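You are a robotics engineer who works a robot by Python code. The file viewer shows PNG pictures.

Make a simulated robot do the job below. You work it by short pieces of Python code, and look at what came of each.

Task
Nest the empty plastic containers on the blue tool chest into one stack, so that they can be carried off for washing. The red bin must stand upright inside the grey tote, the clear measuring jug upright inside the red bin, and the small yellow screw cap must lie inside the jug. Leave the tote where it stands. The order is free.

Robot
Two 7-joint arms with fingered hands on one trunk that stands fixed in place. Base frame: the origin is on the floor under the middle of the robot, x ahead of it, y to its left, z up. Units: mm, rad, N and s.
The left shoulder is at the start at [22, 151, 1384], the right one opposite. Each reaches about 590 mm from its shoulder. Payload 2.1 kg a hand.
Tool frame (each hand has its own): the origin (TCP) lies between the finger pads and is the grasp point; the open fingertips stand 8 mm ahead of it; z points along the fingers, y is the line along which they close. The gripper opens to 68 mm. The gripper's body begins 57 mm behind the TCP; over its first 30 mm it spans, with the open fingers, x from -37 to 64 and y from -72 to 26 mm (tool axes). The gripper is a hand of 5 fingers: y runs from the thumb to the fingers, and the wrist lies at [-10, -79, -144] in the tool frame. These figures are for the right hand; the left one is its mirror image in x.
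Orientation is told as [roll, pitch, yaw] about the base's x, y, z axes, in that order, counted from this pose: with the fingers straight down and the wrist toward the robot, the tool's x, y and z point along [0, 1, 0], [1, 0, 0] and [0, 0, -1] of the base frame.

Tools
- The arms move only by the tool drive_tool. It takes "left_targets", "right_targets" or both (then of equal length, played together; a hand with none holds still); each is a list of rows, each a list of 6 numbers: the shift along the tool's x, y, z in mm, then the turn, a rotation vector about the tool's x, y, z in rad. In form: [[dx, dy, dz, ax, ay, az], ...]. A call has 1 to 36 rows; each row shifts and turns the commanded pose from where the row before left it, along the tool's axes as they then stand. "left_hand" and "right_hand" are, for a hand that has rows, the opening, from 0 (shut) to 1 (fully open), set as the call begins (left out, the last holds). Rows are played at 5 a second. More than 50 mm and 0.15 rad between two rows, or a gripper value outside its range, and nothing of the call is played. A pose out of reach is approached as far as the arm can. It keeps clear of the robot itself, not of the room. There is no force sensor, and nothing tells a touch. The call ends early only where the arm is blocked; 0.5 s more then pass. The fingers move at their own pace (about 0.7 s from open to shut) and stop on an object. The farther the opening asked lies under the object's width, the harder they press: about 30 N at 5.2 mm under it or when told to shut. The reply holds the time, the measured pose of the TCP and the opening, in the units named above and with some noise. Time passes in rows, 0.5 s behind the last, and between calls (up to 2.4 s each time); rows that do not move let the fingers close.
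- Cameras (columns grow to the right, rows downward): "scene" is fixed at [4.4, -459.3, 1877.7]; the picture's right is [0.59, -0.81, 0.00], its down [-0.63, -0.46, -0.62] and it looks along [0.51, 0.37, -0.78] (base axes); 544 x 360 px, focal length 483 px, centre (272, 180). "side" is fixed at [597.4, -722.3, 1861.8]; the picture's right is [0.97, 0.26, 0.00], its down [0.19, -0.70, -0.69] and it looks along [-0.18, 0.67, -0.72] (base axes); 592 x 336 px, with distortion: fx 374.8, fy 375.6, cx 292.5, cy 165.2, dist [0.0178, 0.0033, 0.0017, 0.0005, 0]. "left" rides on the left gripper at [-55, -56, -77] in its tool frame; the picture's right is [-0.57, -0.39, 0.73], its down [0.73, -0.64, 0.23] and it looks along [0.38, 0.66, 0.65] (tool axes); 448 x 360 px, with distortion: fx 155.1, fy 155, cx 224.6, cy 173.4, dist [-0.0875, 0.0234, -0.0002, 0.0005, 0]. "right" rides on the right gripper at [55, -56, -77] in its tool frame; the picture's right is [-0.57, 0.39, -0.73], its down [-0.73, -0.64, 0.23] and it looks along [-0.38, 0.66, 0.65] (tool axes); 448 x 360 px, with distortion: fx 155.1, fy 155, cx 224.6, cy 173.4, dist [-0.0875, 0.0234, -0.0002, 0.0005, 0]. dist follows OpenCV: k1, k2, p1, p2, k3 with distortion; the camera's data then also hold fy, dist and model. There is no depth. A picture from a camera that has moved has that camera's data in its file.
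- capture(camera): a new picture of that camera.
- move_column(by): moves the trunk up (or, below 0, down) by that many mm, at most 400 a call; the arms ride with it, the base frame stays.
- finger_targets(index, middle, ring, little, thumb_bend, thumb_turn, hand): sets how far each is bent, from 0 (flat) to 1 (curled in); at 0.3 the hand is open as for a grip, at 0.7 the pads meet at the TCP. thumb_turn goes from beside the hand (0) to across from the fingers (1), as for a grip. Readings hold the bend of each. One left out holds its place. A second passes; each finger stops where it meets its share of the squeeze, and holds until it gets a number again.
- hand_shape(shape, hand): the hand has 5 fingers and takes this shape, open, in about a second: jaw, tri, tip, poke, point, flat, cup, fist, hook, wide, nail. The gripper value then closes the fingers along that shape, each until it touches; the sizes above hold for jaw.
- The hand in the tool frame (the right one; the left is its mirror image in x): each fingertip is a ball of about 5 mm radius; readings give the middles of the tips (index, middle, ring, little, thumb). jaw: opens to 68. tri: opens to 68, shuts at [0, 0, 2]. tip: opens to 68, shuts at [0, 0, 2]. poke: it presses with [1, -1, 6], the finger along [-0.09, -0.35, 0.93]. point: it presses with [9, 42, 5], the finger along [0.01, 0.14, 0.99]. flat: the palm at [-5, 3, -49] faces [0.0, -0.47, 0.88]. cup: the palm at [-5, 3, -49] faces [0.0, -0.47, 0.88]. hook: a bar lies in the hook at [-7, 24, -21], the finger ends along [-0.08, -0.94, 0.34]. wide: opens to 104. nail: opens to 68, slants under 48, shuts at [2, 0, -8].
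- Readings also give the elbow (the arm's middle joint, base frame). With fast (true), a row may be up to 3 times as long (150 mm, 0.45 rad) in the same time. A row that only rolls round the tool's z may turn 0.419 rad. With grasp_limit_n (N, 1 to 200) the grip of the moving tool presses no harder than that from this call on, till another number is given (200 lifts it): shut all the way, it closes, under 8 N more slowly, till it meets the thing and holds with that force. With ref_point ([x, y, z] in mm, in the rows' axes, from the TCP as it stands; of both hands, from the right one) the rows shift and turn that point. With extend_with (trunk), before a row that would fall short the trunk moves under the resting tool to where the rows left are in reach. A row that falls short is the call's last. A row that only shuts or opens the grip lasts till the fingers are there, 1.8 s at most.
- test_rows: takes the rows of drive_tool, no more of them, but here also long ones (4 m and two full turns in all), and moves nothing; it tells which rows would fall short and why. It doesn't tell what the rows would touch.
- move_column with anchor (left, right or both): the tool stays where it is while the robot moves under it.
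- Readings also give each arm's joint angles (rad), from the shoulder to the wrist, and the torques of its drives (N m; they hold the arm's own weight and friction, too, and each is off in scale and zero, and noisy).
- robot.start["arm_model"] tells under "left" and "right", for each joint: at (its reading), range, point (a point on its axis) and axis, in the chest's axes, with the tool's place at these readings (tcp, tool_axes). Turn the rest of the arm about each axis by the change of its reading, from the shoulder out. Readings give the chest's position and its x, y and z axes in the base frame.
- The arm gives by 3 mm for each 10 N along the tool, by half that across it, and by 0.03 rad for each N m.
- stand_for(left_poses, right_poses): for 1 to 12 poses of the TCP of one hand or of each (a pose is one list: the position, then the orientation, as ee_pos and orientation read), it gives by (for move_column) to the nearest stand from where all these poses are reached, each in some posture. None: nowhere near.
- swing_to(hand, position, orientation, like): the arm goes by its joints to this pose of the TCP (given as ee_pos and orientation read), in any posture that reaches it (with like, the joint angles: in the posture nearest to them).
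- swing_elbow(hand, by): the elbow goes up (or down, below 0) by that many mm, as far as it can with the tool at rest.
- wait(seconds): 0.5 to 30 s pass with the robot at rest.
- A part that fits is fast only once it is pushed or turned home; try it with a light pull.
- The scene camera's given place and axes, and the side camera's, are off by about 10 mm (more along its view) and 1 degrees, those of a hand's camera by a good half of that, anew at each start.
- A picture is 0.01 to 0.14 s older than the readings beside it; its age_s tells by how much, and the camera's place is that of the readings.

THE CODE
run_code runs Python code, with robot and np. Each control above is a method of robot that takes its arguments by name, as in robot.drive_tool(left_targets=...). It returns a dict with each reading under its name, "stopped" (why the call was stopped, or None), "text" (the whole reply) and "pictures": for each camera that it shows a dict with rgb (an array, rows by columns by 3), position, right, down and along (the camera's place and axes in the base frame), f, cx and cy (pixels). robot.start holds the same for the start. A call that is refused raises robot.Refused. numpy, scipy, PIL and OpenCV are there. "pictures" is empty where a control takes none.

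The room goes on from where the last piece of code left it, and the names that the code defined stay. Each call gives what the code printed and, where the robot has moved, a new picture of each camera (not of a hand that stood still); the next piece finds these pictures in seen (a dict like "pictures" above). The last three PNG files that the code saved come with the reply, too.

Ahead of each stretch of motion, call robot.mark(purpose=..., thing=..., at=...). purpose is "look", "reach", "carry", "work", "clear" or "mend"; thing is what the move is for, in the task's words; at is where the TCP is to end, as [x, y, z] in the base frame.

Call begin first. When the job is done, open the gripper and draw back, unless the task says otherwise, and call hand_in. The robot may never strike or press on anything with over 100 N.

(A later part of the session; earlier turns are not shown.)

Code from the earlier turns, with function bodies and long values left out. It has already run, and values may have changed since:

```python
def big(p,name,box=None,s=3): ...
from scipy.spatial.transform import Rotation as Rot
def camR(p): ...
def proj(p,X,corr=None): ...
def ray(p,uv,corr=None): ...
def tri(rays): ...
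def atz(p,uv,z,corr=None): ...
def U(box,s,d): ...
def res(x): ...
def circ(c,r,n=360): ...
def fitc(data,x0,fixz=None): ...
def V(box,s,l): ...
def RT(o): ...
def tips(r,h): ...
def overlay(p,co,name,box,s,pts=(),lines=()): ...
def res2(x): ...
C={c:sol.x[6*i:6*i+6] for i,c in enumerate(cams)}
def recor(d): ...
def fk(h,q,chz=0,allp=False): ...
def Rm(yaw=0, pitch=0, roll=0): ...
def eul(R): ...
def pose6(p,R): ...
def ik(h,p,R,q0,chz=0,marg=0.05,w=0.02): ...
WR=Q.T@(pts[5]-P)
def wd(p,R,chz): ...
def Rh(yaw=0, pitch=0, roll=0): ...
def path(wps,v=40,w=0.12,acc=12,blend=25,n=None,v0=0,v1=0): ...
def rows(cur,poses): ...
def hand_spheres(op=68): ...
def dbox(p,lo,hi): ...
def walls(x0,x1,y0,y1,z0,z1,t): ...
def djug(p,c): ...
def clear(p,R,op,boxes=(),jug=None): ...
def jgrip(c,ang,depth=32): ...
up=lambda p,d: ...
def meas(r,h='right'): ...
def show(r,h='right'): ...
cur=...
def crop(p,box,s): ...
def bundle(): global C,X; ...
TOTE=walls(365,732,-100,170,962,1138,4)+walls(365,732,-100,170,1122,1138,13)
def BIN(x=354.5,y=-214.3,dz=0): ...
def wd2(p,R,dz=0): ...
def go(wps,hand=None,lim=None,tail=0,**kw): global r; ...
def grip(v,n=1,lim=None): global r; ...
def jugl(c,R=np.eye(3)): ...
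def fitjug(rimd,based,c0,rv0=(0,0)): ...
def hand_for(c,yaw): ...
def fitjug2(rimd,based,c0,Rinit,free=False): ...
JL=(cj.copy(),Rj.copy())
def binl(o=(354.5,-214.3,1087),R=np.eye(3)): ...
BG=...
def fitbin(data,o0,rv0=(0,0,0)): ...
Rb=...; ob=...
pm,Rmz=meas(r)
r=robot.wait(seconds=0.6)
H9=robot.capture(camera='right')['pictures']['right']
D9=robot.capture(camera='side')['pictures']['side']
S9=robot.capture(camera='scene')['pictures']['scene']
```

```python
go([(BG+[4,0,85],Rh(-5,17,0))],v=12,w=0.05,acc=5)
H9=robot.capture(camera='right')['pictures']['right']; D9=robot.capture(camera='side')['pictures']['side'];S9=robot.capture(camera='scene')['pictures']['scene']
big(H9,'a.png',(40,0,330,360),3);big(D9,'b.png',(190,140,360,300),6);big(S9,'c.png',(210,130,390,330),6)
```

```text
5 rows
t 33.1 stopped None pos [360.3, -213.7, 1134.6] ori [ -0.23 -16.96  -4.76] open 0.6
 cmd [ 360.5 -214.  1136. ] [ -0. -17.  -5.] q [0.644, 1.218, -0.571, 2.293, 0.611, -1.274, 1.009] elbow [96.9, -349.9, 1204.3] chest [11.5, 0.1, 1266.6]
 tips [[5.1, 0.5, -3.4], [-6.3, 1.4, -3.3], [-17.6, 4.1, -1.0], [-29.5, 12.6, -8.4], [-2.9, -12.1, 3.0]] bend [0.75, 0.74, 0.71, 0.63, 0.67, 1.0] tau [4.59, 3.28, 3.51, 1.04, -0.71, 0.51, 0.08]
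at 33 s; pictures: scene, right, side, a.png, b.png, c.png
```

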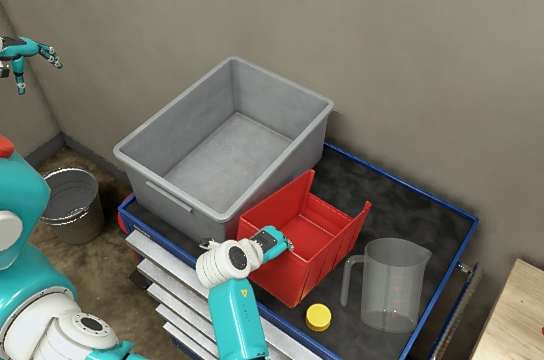

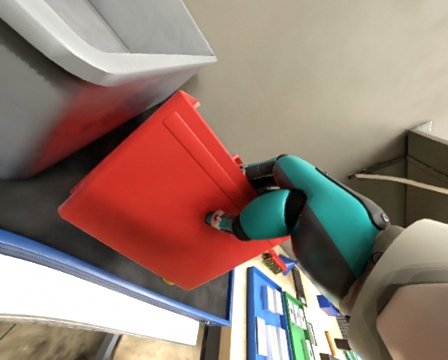

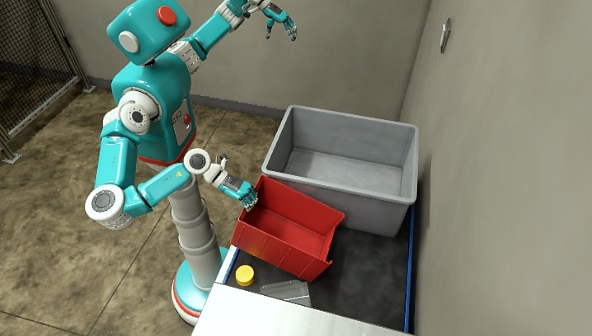

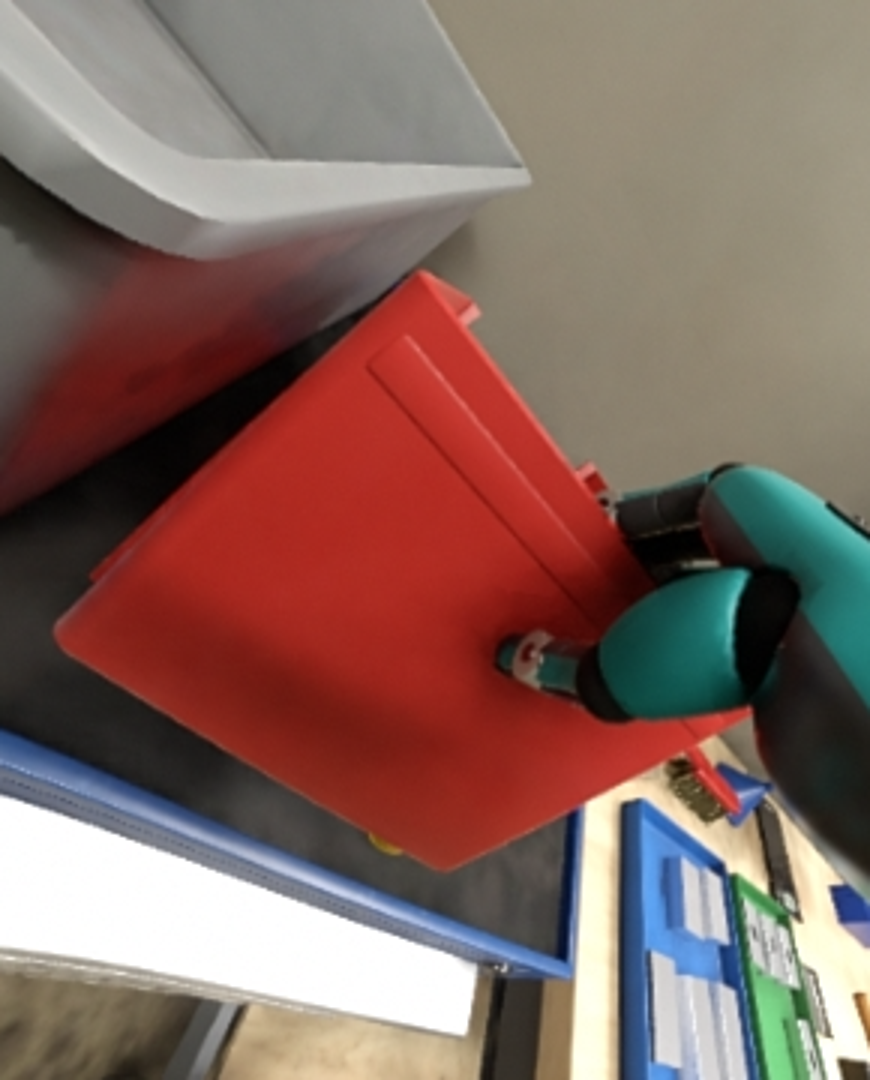

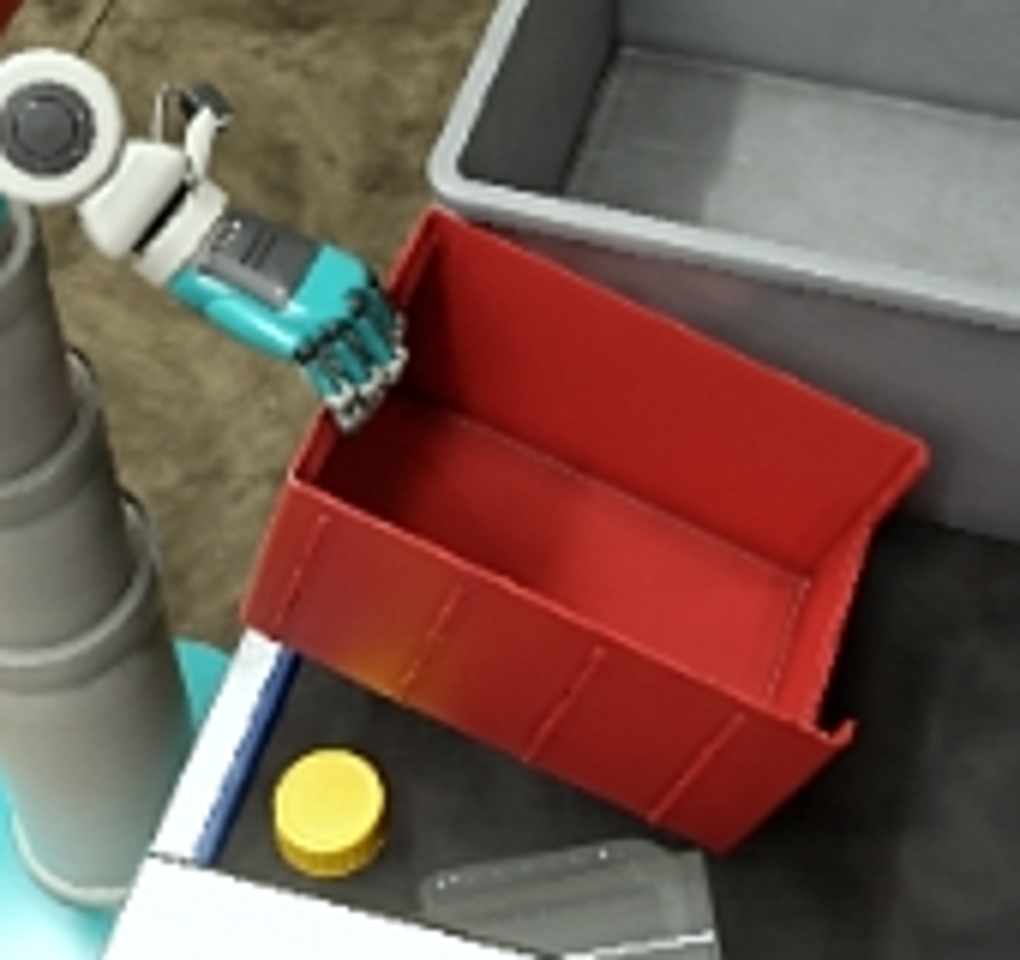

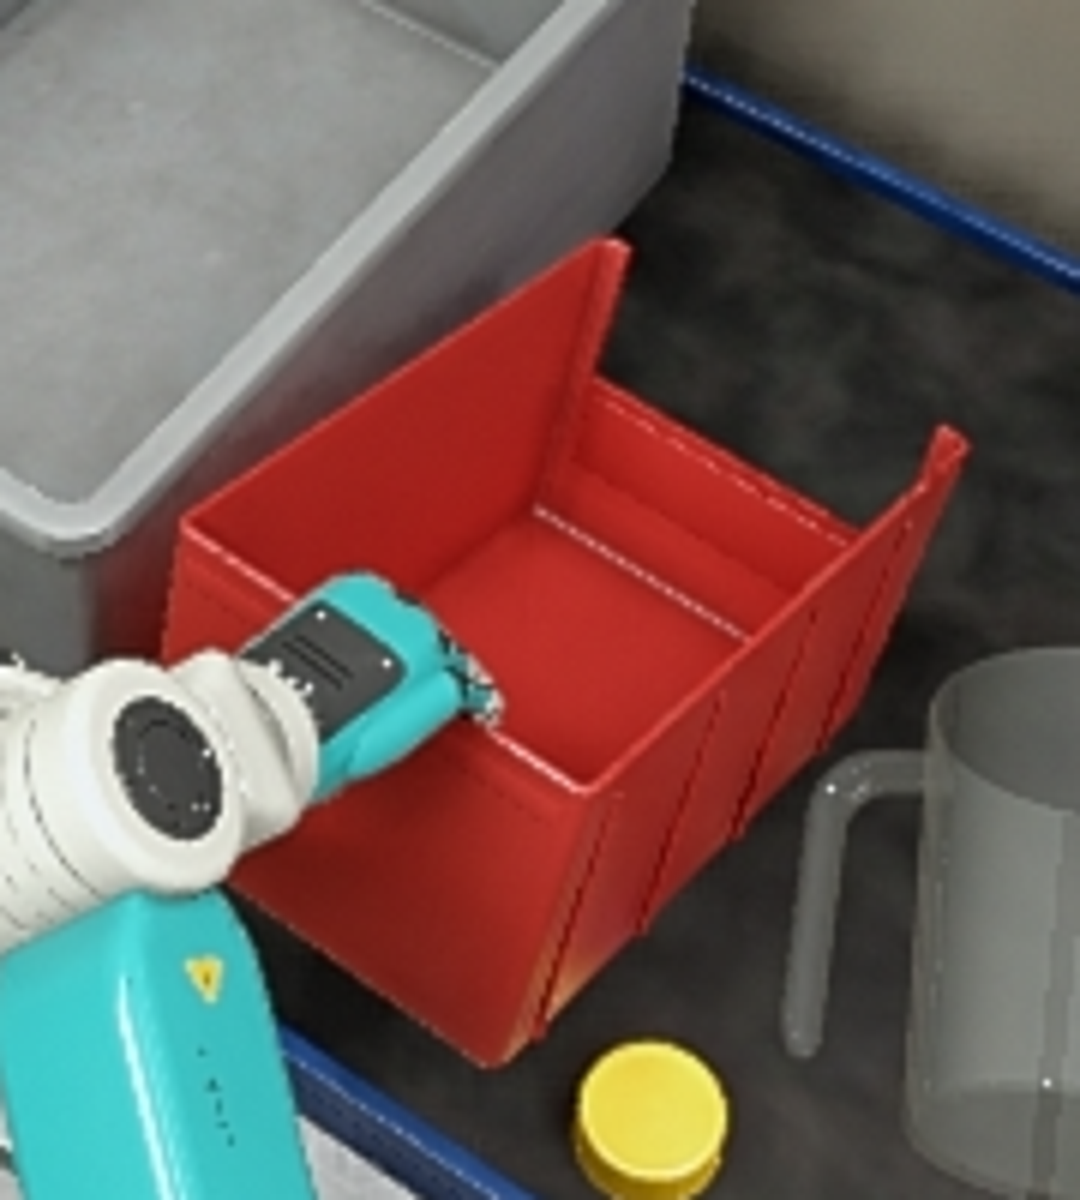

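```python
ob,Rb=fitbin([(S9,C['scene'],U((210,130),6,dict(NL=(184,521),NR=(583,793),FL=(606,241),FR=(966,443),NRb=(493,1067),fFL=(538,510)))),
(D9,C['side'],U((190,140),6,dict(NL=(432,211),NR=(292,476),FL=(923,447),FR=(838,742),NRb=(244,620),FRb=(722,853)))),
(H9,C['right'],U((40,0),3,dict(NL=(420,272),NLb=(57,632),NRb=(447,869),FL=(474,305))))],[365,-210,1160],(0,.3,0))
pm,Rmz=meas(r); print('rim in tool',Rmz.T@(ob-pm),'TCP in bin',Rb.T@(pm-ob))
for k,v in {'FL':(230,72,0),'FLb':(230,72,-122),'FRb':(230,-72,-122),'NRb':(0,-72,-122)}.items(): print(k,Rb@np.array(v)+ob)
```

```text
bin [ 363.39 -212.21 1163.51] rpy [-2.1  17.95 -3.57] rms 1.1757880420921094 far bottom [ 542.09 -227.85  977.25]
rim in tool [  1.63  11.26 -26.8 ] TCP in bin [  6.06  -0.63 -28.47]
FL [ 585.44 -153.99 1090.11]
FLb [ 547.66 -156.11  974.12]
FRb [ 540.31 -299.83  979.15]
NRb [ 321.94 -286.2  1050.04]
at 33 s; pictures: none, as the robot has not moved
```

```python
r=robot.wait(seconds=2); show(r)
H10=robot.capture(camera='right')['pictures']['right']; D10=robot.capture(camera='side')['pictures']['side'];S10=robot.capture(camera='scene')['pictures']['scene']
def redmask(p):
    a=np.asarray(p['rgb']).astype(float); return (a[...,0]>1.9*a[...,1])&(a[...,0]>70)
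def diffim(p,q,name,box,s):
    m,n=redmask(p),redmask(q); im=np.zeros(m.shape+(3,),np.uint8); im[m,0]=255; im[n,1]=255
    big({'rgb':im},name,box,s); print(name,(m^n).sum(),m.sum())
diffim(H9,H10,'a.png',(40,60,330,320),3);diffim(S9,S10,'b.png',(210,130,390,330),4);diffim(D9,D10,'c.png',(190,140,360,300),4)
```

```text
t 35.1 stopped None pos [360.2, -213.8, 1134.5] ori [ -0.34 -16.84  -4.81] open 0.5
 cmd [ 360.5 -214.  1136. ] [ -0. -17.  -5.] q [0.644, 1.218, -0.571, 2.293, 0.611, -1.272, 1.007] elbow [96.9, -349.9, 1204.3] chest [11.4, 0.1, 1266.6]
 tips [[5.1, 0.5, -3.4], [-6.3, 1.4, -3.3], [-17.6, 4.1, -1.0], [-29.5, 12.6, -8.4], [-3.1, -11.5, 2.0]] bend [0.75, 0.74, 0.71, 0.63, 0.67, 1.0] tau [4.58, 2.95, 3.45, 0.78, -0.72, 0.53, 0.05]
a.png 590 25479
b.png 241 9216
c.png 148 7301
at 35 s; pictures: scene, side, a.png, b.png, c.png
```

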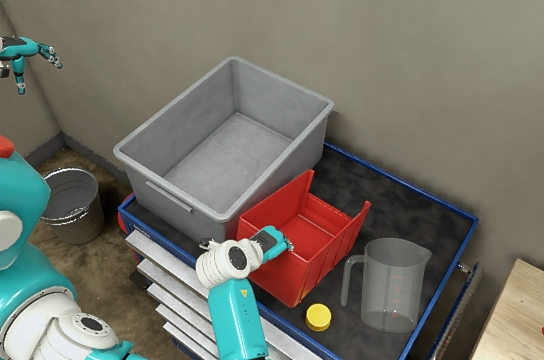

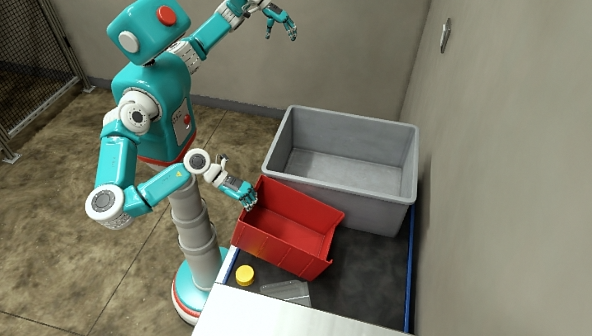

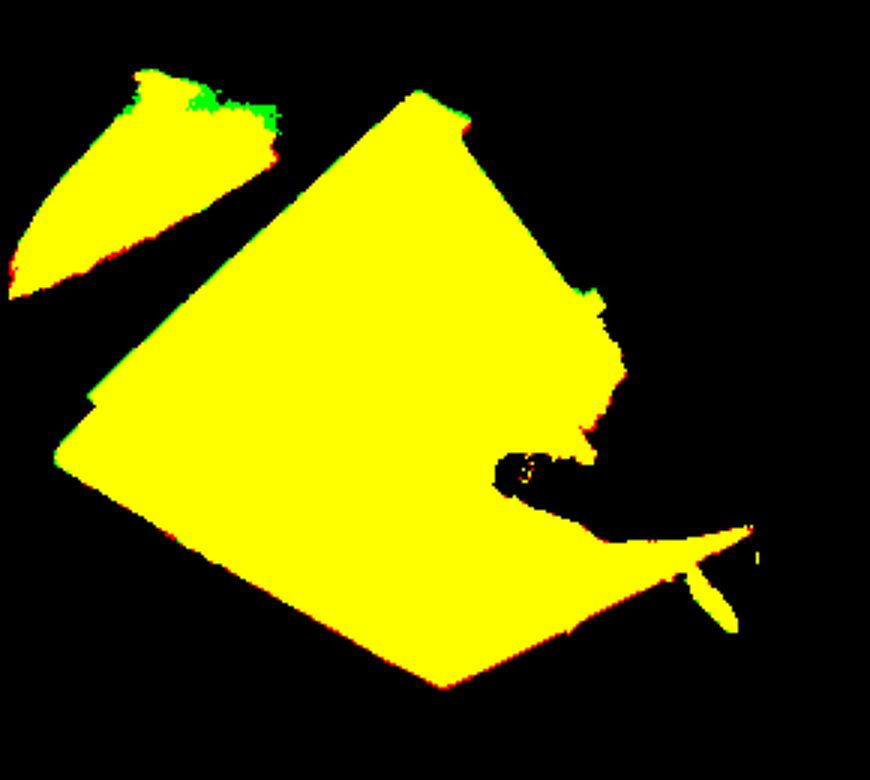

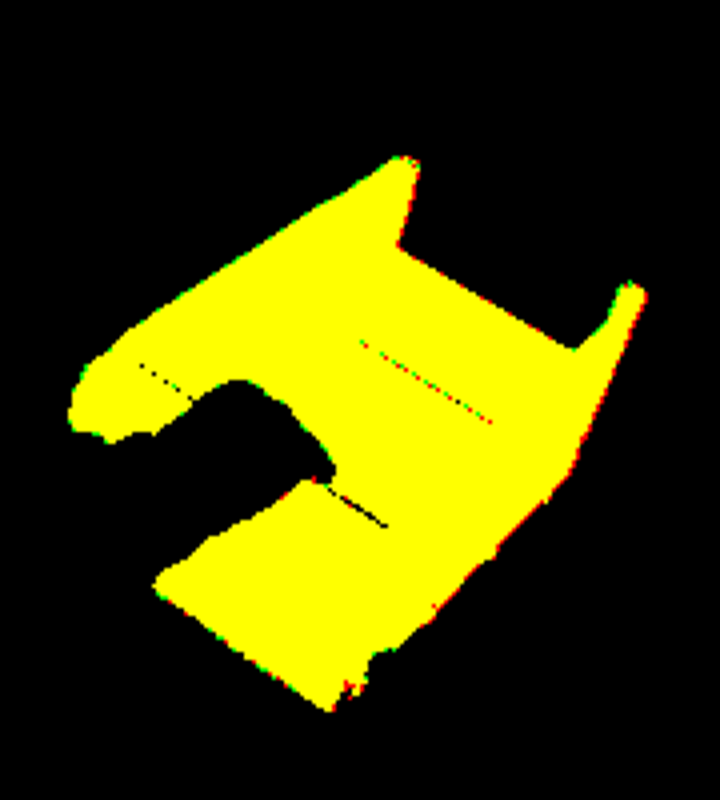

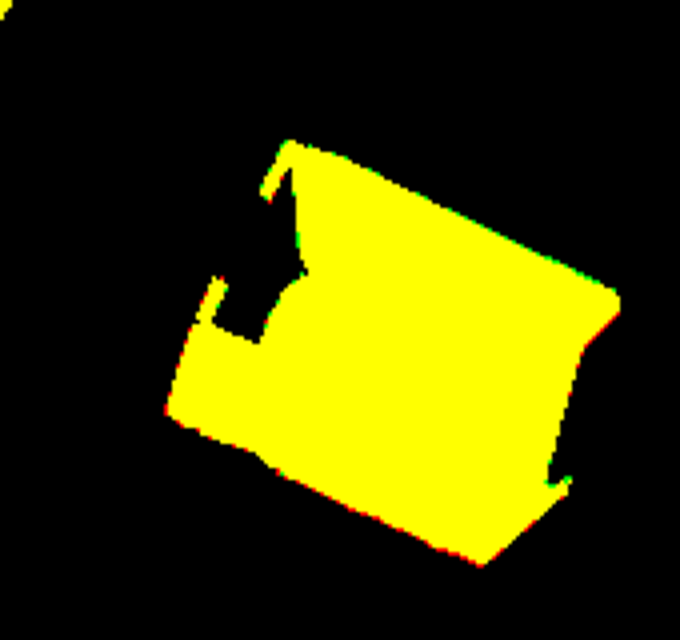

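```python
pm,Rmz=meas(r); bt=Rmz.T@(ob-pm); bR=Rmz.T@Rb
BS=np.array([455,-8,1057.])
robot.mark(purpose='carry',thing='red bin',at=[float(a) for a in BS])
go([([395,-212,1330],Rh(-5,17,0)),([480,-6,1326],Rh(-1.5,17,0))],v=30,acc=6,blend=28)
H9=robot.capture(camera='right')['pictures']['right']; D9=robot.capture(camera='side')['pictures']['side'];S9=robot.capture(camera='scene')['pictures']['scene']
pm,Rmz=meas(r); ob,Rb=pm+Rmz@bt,Rmz@bR
overlay(H9,C['right'],'a.png',(0,0,330,360),3,(),binl(ob,Rb));overlay(D9,C['side'],'b.png',(230,30,440,240),5,(),binl(ob,Rb));overlay(S9,C['scene'],'c.png',(90,0,350,240),4,(),binl(ob,Rb))
```

```text
19 rows
t 40.0 stopped None pos [479.3, -5.7, 1325.6] ori [ -0.17 -17.02  -1.66] open 0.7
 cmd [ 480.   -6. 1326.] [  0.  -17.   -1.5] q [1.785, -0.007, -0.874, 0.962, 0.564, -1.571, 0.703] elbow [237.6, -130.4, 1320.4] chest [12.7, 1.3, 1266.4]
 tips [[5.1, 0.5, -3.4], [-6.3, 1.4, -3.3], [-17.6, 4.1, -1.0], [-29.5, 12.6, -8.4], [-3.1, -11.5, 2.0]] bend [0.75, 0.74, 0.71, 0.63, 0.66, 1.0] tau [8.47, -0.15, 1.74, 1.1, -0.58, 0.83, 0.05]
at 40 s; pictures: scene, right, side, a.png, b.png, c.png
```

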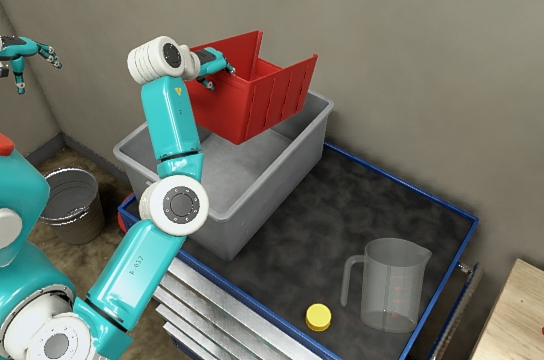

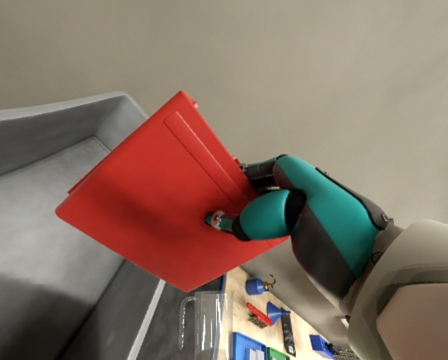

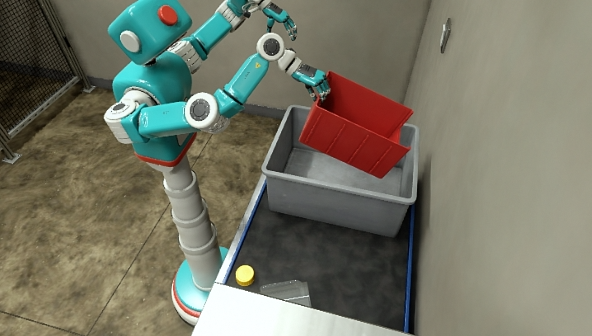

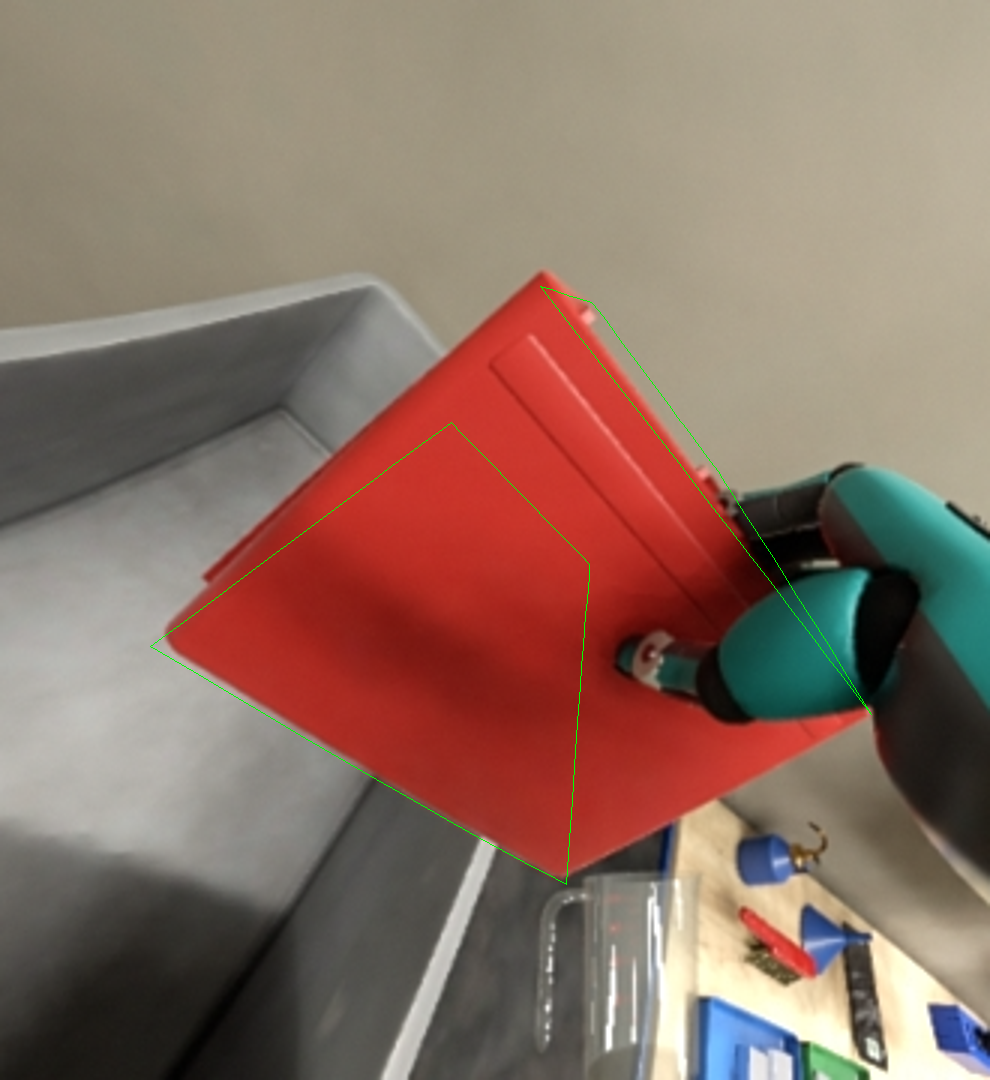

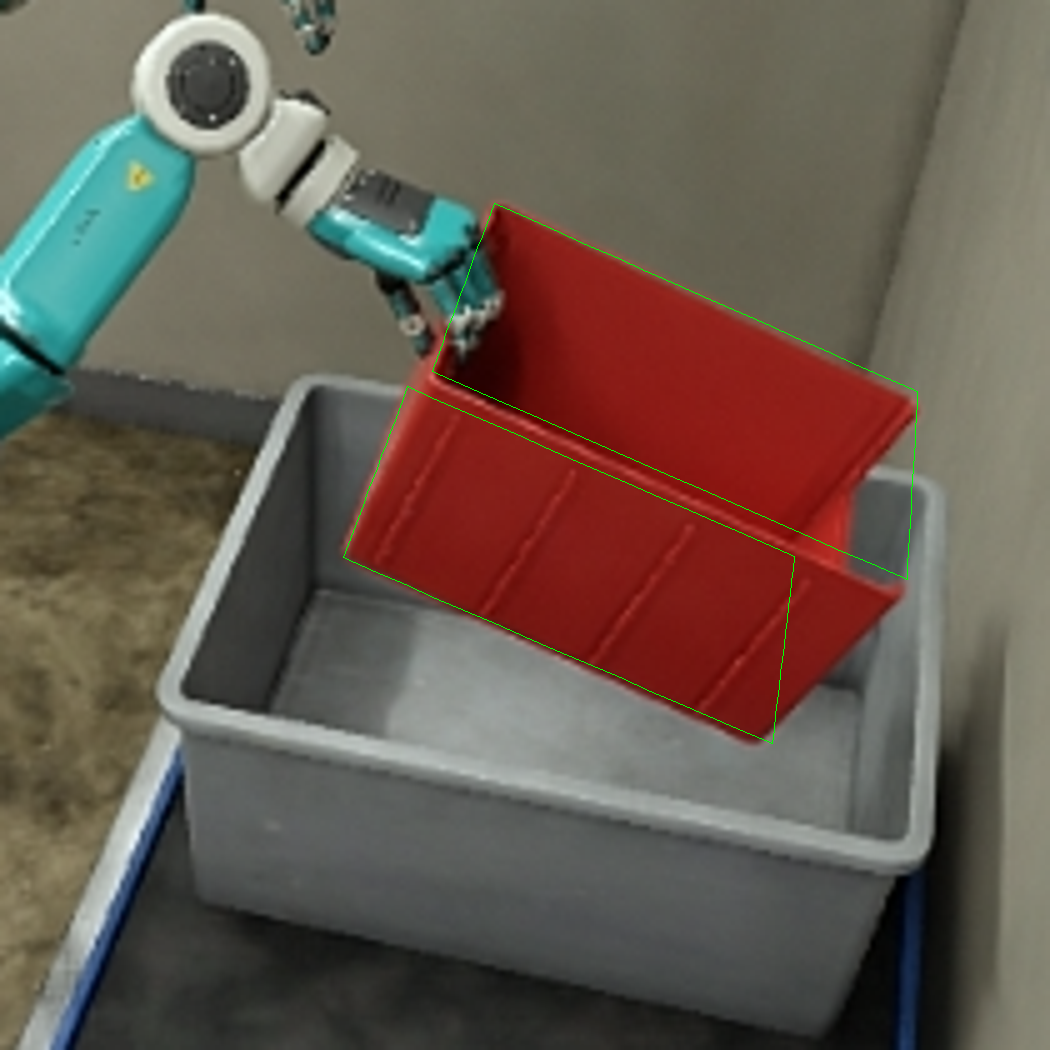

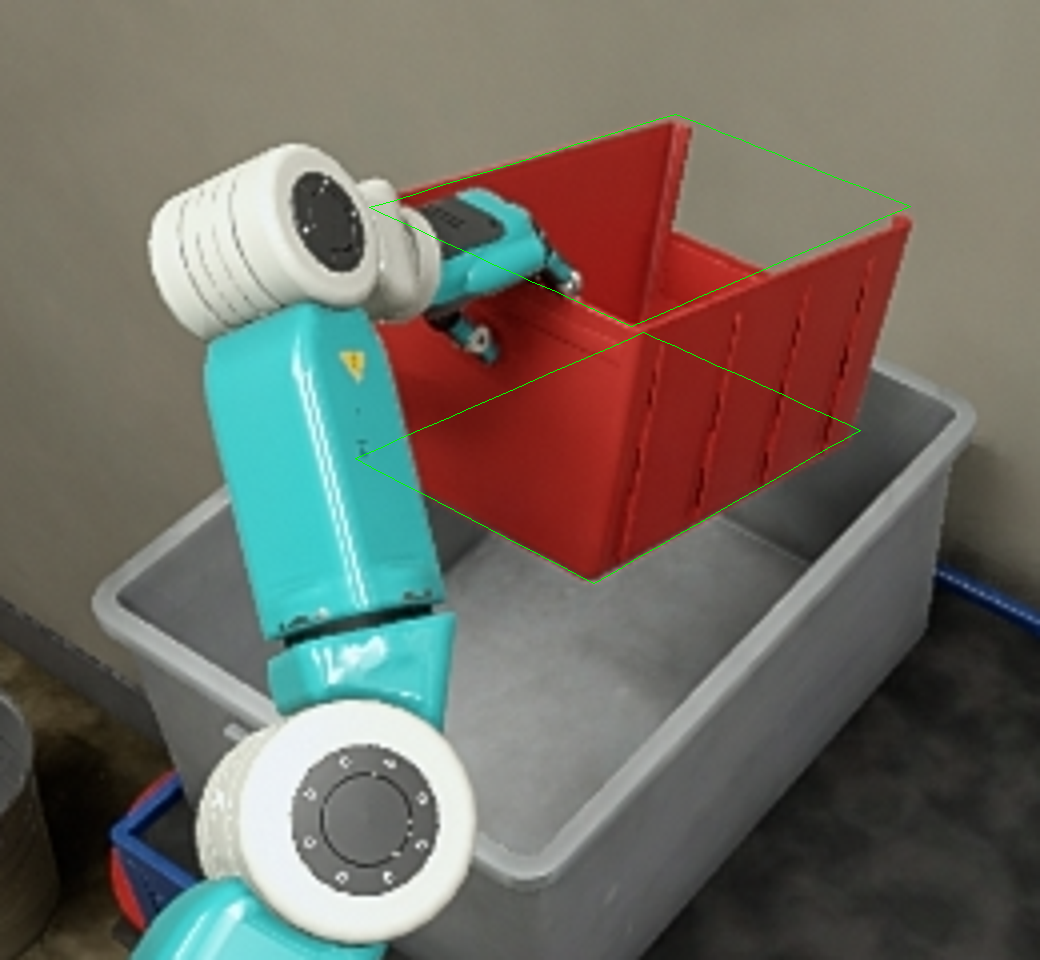

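```python
wps=[([484,-7,1146],Rh(-1,16,0)),([469,-8,1102],Rh(-1,6,0)),([455,-8,1059],Rh(-1,0,0))]
for p,R in wps: print(clear(p,R,5,TOTE))
go(wps[:1],v=30,acc=7,v1=8)
go(wps[1:],v=13,w=0.05,acc=5,v0=4)
H9=robot.capture(camera='right')['pictures']['right']; D9=robot.capture(camera='side')['pictures']['side'];S9=robot.capture(camera='scene')['pictures']['scene']
o_=(453,-6,1090)
overlay(H9,C['right'],'a.png',(0,0,330,360),3,(),binl(o_));overlay(D9,C['side'],'b.png',(230,70,440,240),5,(),binl(o_));overlay(S9,C['scene'],'c.png',(90,30,350,260),4,(),binl(o_))
```

```text
{'finger': 62, 'thumb': 88, 'palm': 83, 'wriststack': 73, 'wrist': 80, 'camera': 61, 'stalk': 75}
{'finger': 56, 'thumb': 71, 'palm': 56, 'wriststack': 46, 'wrist': 54, 'camera': 34, 'stalk': 48}
{'finger': 54, 'thumb': 60, 'palm': 29, 'wriststack': 17, 'wrist': 21, 'camera': 9, 'stalk': 21}
10 rows
t 43.0 stopped None pos [484.5, -7.7, 1145.2] ori [ -0.11 -16.33  -1.03] open 0.3
 cmd [ 484.   -7. 1146.] [ -0. -16.  -1.] q [1.293, 0.178, -1.072, 1.339, 0.37, -1.377, 0.97] elbow [237.7, -169.1, 1207.2] chest [14.1, 1.7, 1263.2]
 tips [[5.1, 0.5, -3.4], [-6.3, 1.4, -3.3], [-17.6, 4.1, -1.0], [-29.5, 12.6, -8.4], [-3.1, -11.5, 2.0]] bend [0.75, 0.74, 0.71, 0.63, 0.66, 1.0] tau [8.61, -0.84, 2.64, 1.33, -0.71, 0.57, 0.03]
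9 rows
t 45.3 stopped None pos [455.8, -8.6, 1056.8] ori [-0.4  -0.23 -1.15] open 0.0
 cmd [ 455.   -8. 1059.] [ 0.  0. -1.] q [1.154, 0.159, -1.107, 1.22, 0.492, -1.347, 0.937] elbow [233.6, -160.3, 1179.2] chest [12.4, 1.7, 1266.2]
 tips [[3.3, -3.8, -5.9], [-6.7, -1.1, -4.5], [-17.6, 4.1, -1.0], [-28.7, 8.5, -8.7], [-4.4, -10.5, 1.8]] bend [0.77, 0.76, 0.71, 0.67, 0.65, 1.0] tau [7.78, -0.3, 2.45, 1.57, -0.2, 0.29, -0.02]
at 45 s; pictures: scene, right, side, a.png, b.png, c.png
```

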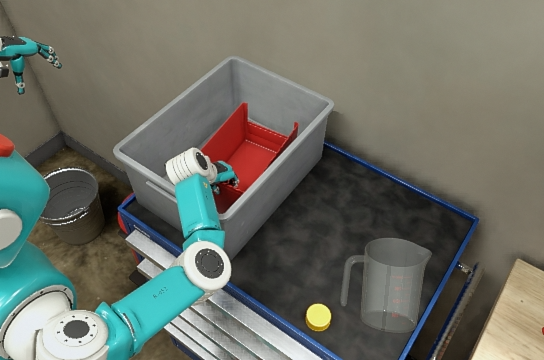

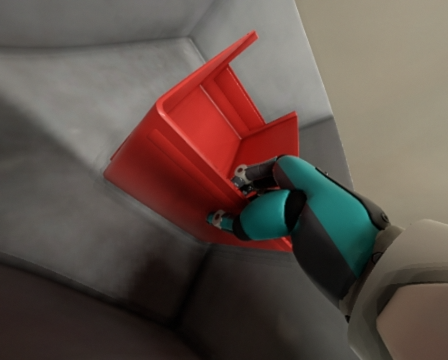

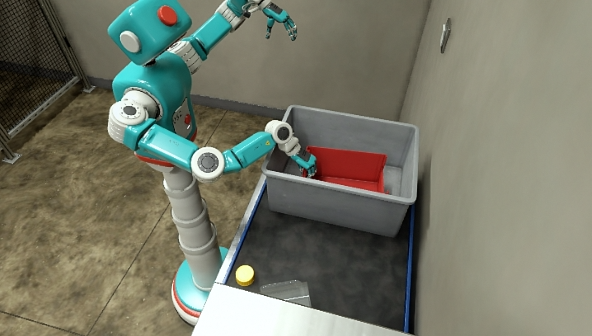

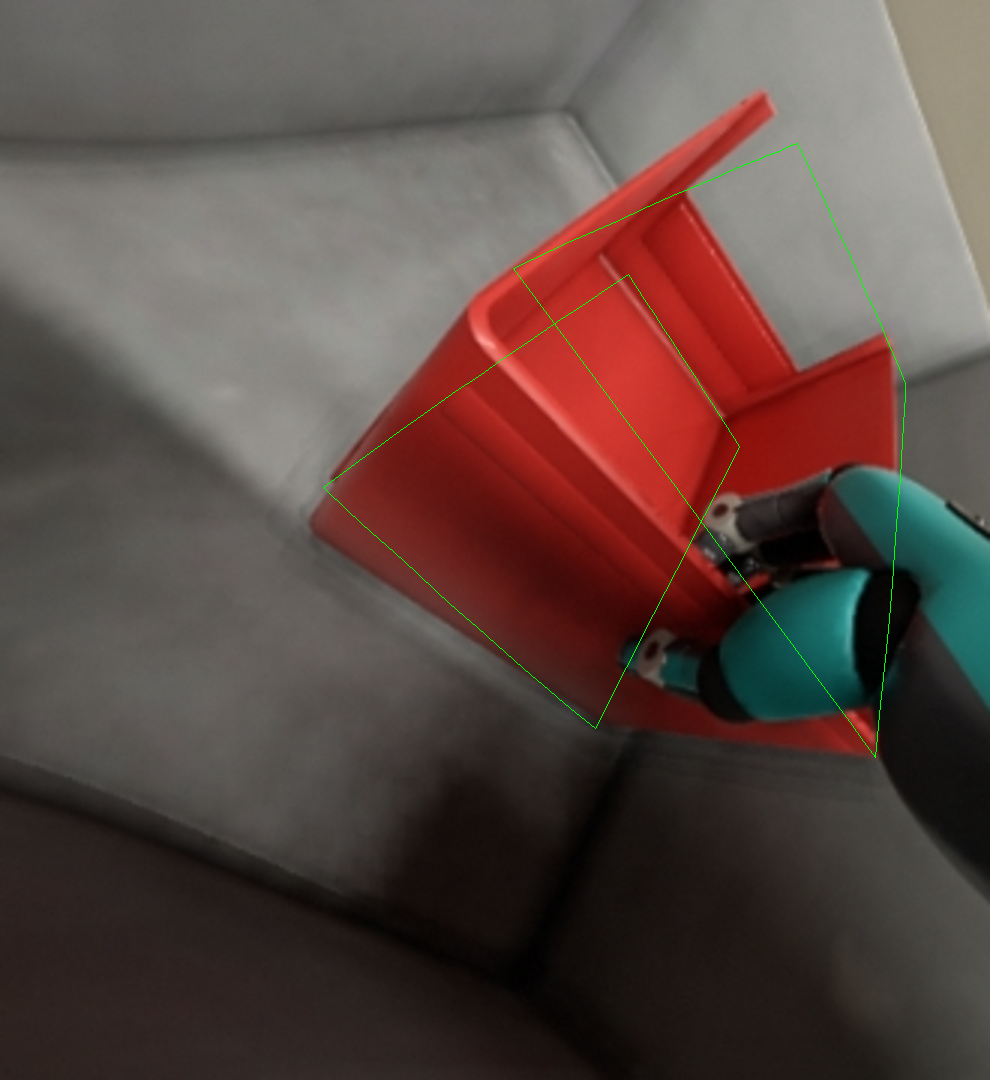

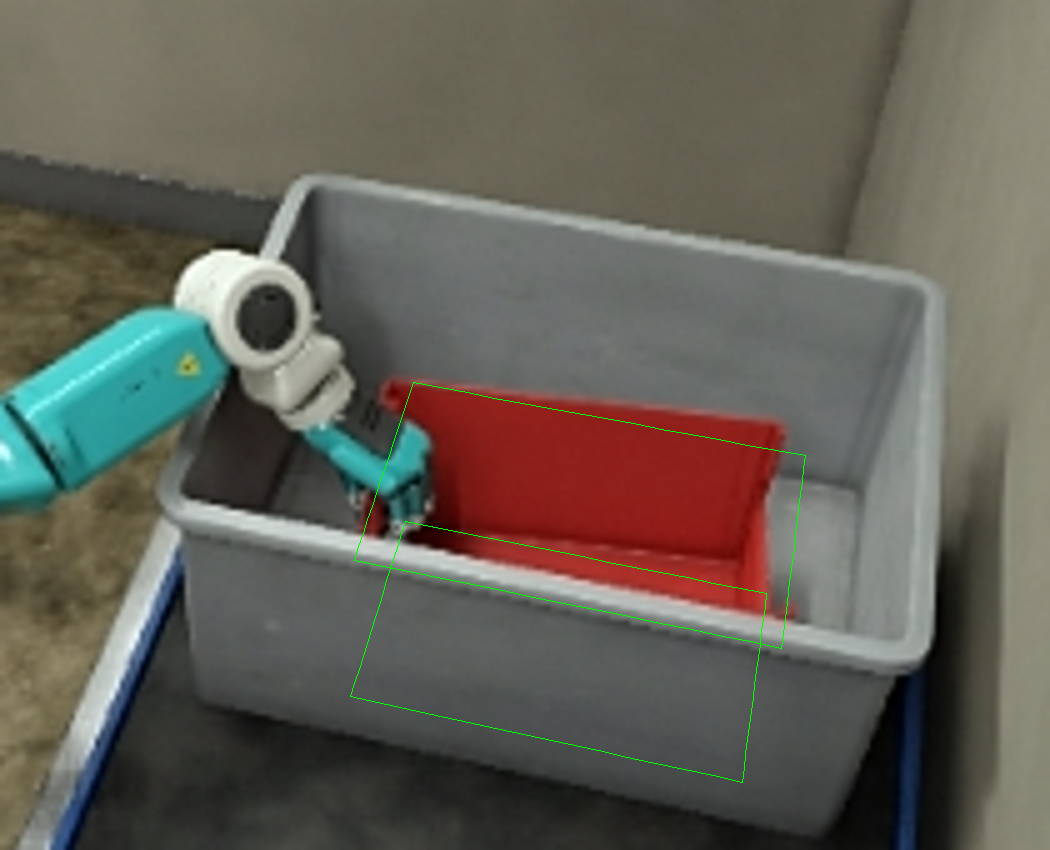

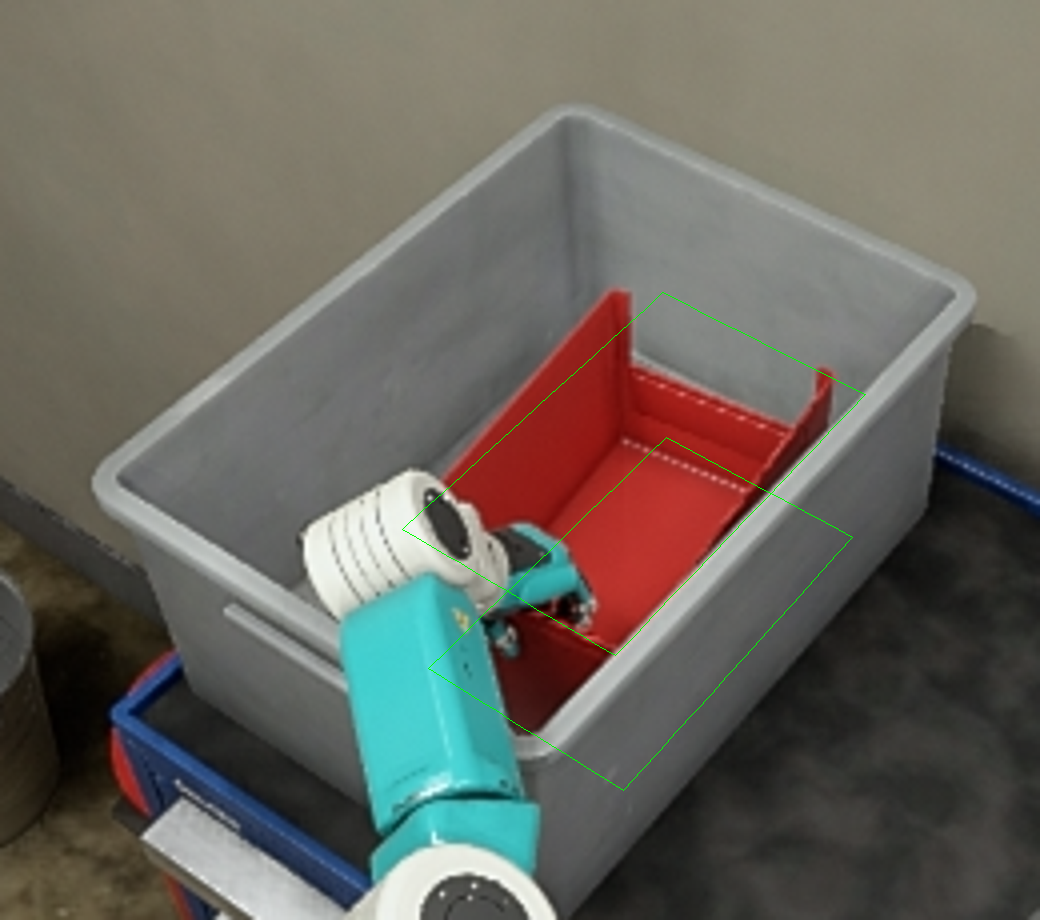

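```python
ob,Rb=fitbin([(S9,C['scene'],U((90,30),4,dict(FL=(617,291),FR=(830,372),fFL=(623,440)))),
(D9,C['side'],U((230,70),5,dict(NL=(387,382),FL=(782,424)))),
(H9,C['right'],U((0,0),3,dict(NL=(478,312),NLb=(311,522),FL=(762,93),FR=(890,340),fFL=(601,256))))],[450,-6,1090],(0,0,.1))
for k,v in {'FL':(230,72,0),'FLb':(230,72,-122),'FRb':(230,-72,-122),'NRb':(0,-72,-122),'NLb':(0,72,-122)}.items(): print(k,Rb@np.array(v)+ob)
for p,R in [([430,-12,1070],Rh(5,-14)),([400,-14,1072],Rh(5,-22)),([400,-14,1072],Rh(5,-14))]:
    print(clear(p,R,16,TOTE),wd2(p,R),robot.test_rows(right_targets=rows(cur['right'],[(np.array(p,float),R)]))['text'].split('\n')[0])
```

```text
bin [ 449.59   -9.19 1093.19] rpy [-1.34  0.9   7.34] rms 0.44914132255762285 far bottom [674.15  16.87 967.64]
FL [ 668.46   91.58 1087.88]
FLb [666.92  88.51 965.93]
FRb [685.36 -54.26 969.29]
NRb [457.27 -83.64 972.91]
NLb [438.83  59.14 969.56]
{'finger': 52, 'thumb': 47, 'palm': 41, 'wriststack': 31, 'wrist': 49, 'camera': 15, 'stalk': 31} 383.906468973122 every row is in reach
{'finger': 40, 'thumb': 17, 'palm': 31, 'wriststack': 24, 'wrist': 53, 'camera': 15, 'stalk': 31} 376.19203572249734 every row is in reach
{'finger': 41, 'thumb': 17, 'palm': 20, 'wriststack': 15, 'wrist': 48, 'camera': 11, 'stalk': 26} 354.86812895637075 every row is in reach
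at 45 s; pictures: scene, side
```

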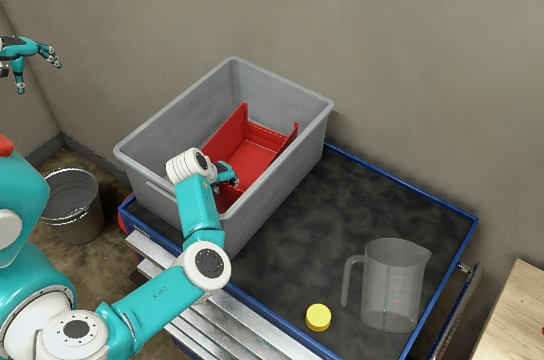

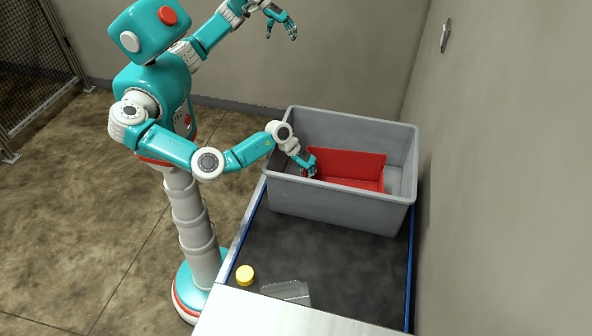

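```python
robot.mark(purpose='clear',thing='red bin',at=[440,-20,1175])
r=robot.finger_targets(index=0.52,middle=0.52,ring=0.52,little=0.5,thumb_bend=0.51,hand='right'); show(r)
cL,RL=JL
print(RL)
def bar(c,R,z): return c+R@np.array([91.2+(z+112)*4.3/83,0,z])
HG=bar(cL,RL,-70)+[0,0,1]; print(HG)
bd=bar(cL,RL,-30)-bar(cL,RL,-110); az=np.degrees(np.arctan2(bd[1],bd[0])); print(az,bd)
RH=Rh(az-90,18,0)
def jug_dist(X_,c,R):
    q=R.T@(X_-c); z=np.clip(q[2],-144,0); return np.hypot(max(0,np.hypot(q[0],q[1])-(59.2+9.7*z/144)),q[2]-z)
def clearj(p,R,op,c,Rj_):
    out={}
    for cc,rr,nm in hand_spheres(op):
        X_=np.array(p)+R@cc; out[nm]=min(out.get(nm,(1e9,1e9))[0],round(jug_dist(X_,c,Rj_)-rr)),min(out.get(nm,(1e9,1e9))[1],round(X_[2]-rr-963.5))
    return out
print(clearj(HG,RH,32,cL,RL),clear(HG,RH,32,TOTE),wd2(HG,RH))
ht=RH.T@(cL-HG); hR=RH.T@RL
def hand_for2(c,Rj_): R=Rj_@hR.T; return np.array(c,float)-R@ht,R
def jugpose(pivot,azim,elev,roll=0,lift=0):
    """base's lowest edge at pivot; axis at azimuth/elevation; roll 0: handle level on the left"""
    a=np.array([np.cos(np.radians(azim))*np.cos(np.radians(elev)),np.sin(np.radians(azim))*np.cos(np.radians(elev)),np.sin(np.radians(elev))])
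    l=np.array([-np.sin(np.radians(azim)),np.cos(np.radians(azim)),0]); u=np.cross(a,l)
    R=np.c_[l,u,a]@Rot.from_euler('z',roll,degrees=True).as_matrix()
    return np.array([pivot[0],pivot[1],963.5+lift])+49.5*u+144*a,R
steps=[((435,-370),24,6,-12),((465,-290),34,20,0),((490,-235),46,45,0),((498,-200),55,70,0),((498,-194),55,90,0)]
W=[(np.array([445,-12,1170.]),Rh(-1,0)),(np.array([425,-190,1190.]),Rh(-35,10)),(HG-RH[:,2]*120,RH),(HG,RH)]
for s_ in steps:
    c_,R_=jugpose(*s_); p_,Q_=hand_for2(c_,R_); W.append((p_,Q_))
    print(c_,p_,'wrist',p_+Q_@WR,round(wd2(p_,Q_)),min(clear(p_,Q_,12,TOTE).values()),min(v[1] for v in clearj(p_,Q_,12,c_,R_).values()))
print(robot.test_rows(right_targets=rows(cur['right'],W))['text'])
```

```text
t 46.4 stopped None pos [455.4, -8.5, 1057.0] ori [-0.29 -0.34 -1.15] open 27.9
 cmd [ 455.   -8. 1059.] [ 0.  0. -1.] q [1.154, 0.159, -1.107, 1.222, 0.492, -1.347, 0.937] elbow [233.6, -160.3, 1179.2] chest [12.0, 1.7, 1266.2]
 tips [[3.7, 19.5, 1.3], [-7.1, 19.9, 2.6], [-17.1, 20.0, -0.2], [-28.5, 23.6, -8.0], [-5.3, -22.3, 1.2]] bend [0.52, 0.52, 0.53, 0.5, 0.5, 1.0] tau [6.45, -0.26, 1.75, 1.07, -0.15, 0.15, 0.0]
[[-0.32 -0.21  0.92]
 [ 0.84  0.39  0.38]
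 [-0.44  0.9   0.06]]
[ 458.43 -327.36  978.65]
24.846277694794466 [72.65 33.64  2.8 ]
{'finger': (9, 14), 'thumb': (49, 2), 'palm': (30, 61), 'wriststack': (79, 66), 'wrist': (117, 83), 'camera': (94, 56), 'stalk': (106, 72)} {'finger': 216, 'thumb': 177, 'palm': 136, 'wriststack': 82, 'wrist': 69, 'camera': 102, 'stalk': 110} 417.8427515361781
[ 561.1  -313.86 1027.78] [ 462.27 -258.15 1002.13] wrist [ 405.1  -187.17 1139.1 ] 401 29 31
[ 563.15 -223.8  1059.27] [ 456.43 -183.68 1036.19] wrist [ 373.78 -170.26 1177.8 ] 358 -6 61
[ 536.42 -186.93 1100.33] [ 434.77 -158.41 1051.5 ] wrist [ 313.53 -201.41 1154.06] 312 11 70
[ 499.57 -197.76 1115.75] [ 409.24 -164.74 1050.33] wrist [ 277.54 -252.85 1094.61] 321 49 59
[ 469.61 -234.55 1107.5 ] [ 392.96 -181.98 1037.56] wrist [ 257.69 -275.2  1028.65] 354 66 20
every row is in reach
right fingertips at the last pose, as now bent (base frame): [[412.0, -188.0, 1042.0], [412.0, -189.0, 1031.0], [411.0, -192.0, 1020.0], [411.0, -201.0, 1010.0], [374.0, -171.0, 1030.0]]
at 46 s; pictures: scene, right, side
```

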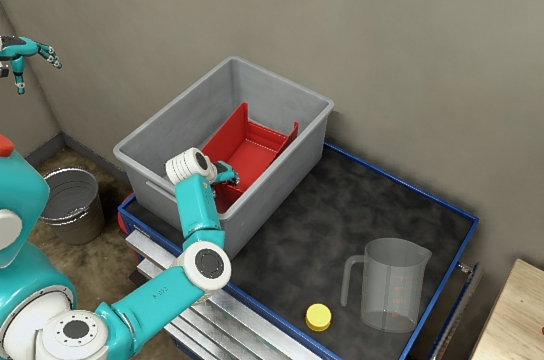

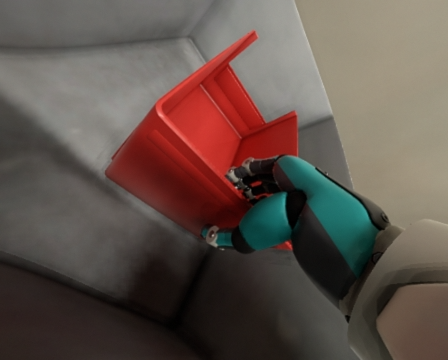

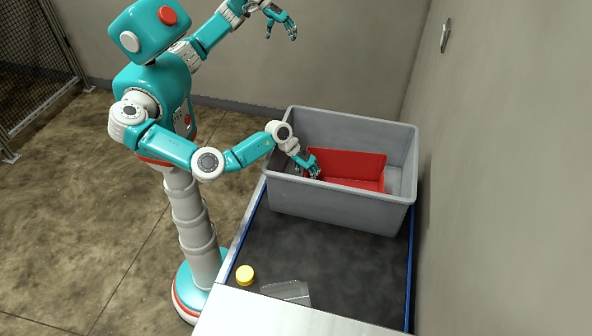

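```python
robot.mark(purpose='mend',thing='clear measuring jug',at=[float(a) for a in HG])
PRE=HG-RH[:,2]*50
wps=[(np.array([450,-14,1178.]),Rh(-3,0)),(np.array([440,-230,1172.]),Rh(-42,10)),(HG-RH[:,2]*105,RH),(PRE,RH)]
ps=path([cur['right']]+wps,v=42,acc=12,blend=40)
print([min(clear(p,R,32,TOTE).values()) for p,R in ps],[min(v[0] for v in clearj(p,R,32,cL,RL).values()) for p,R in ps])
if min(min(clear(p,R,32,TOTE).values()) for p,R in ps)>5:
    go(wps,v=42,acc=12,blend=40)
    H11=robot.capture(camera='right')['pictures']['right']; D11=robot.capture(camera='side')['pictures']['side'];S11=robot.capture(camera='scene')['pictures']['scene']
    def handl(c,R): return [np.array([bar(c,R,z)+R@[dx,dy,0] for z in np.linspace(-116,-25,12)]) for dx in(-6,6) for dy in(-11,11)]
    overlay(H11,C['right'],'a.png',(80,40,340,340),4,tips(r,'right'),jugl(cL,RL)+handl(cL,RL))
    big(H11,'b.png',(130,110,290,290),7)
    overlay(S11,C['scene'],'c.png',(280,190,460,350),6,tips(r,'right'),jugl(cL,RL)+handl(cL,RL))
```

```text
[11, 21, 45, 57, 50, 33, 29, 35, 60, 85, 73, 56, 52, 51, 47, 49, 51] [292, 295, 300, 310, 297, 267, 240, 213, 188, 165, 140, 112, 84, 55, 33, 23, 20]
17 rows
t 50.7 stopped None pos [450.9, -310.8, 1025.6] ori [ -0.29 -18.11 -65.2 ] open 27.6
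 cmd [ 451.94 -313.34 1026.2 ] [ -0.   -18.   -65.15] q [1.009, 0.595, -1.014, 1.066, 0.093, -1.463, 1.585] elbow [193.8, -255.1, 1165.8] chest [11.8, 0.5, 1264.1]
 tips [[3.7, 19.5, 1.3], [-7.1, 19.9, 2.6], [-17.1, 20.0, -0.2], [-28.5, 23.6, -8.0], [-4.1, -20.5, 1.4]] bend [0.52, 0.52, 0.53, 0.5, 0.5, 1.0] tau [5.63, 0.82, 1.46, 0.72, -0.3, -0.06, 0.04]
at 51 s; pictures: scene, right, side, a.png, b.png, c.png
```

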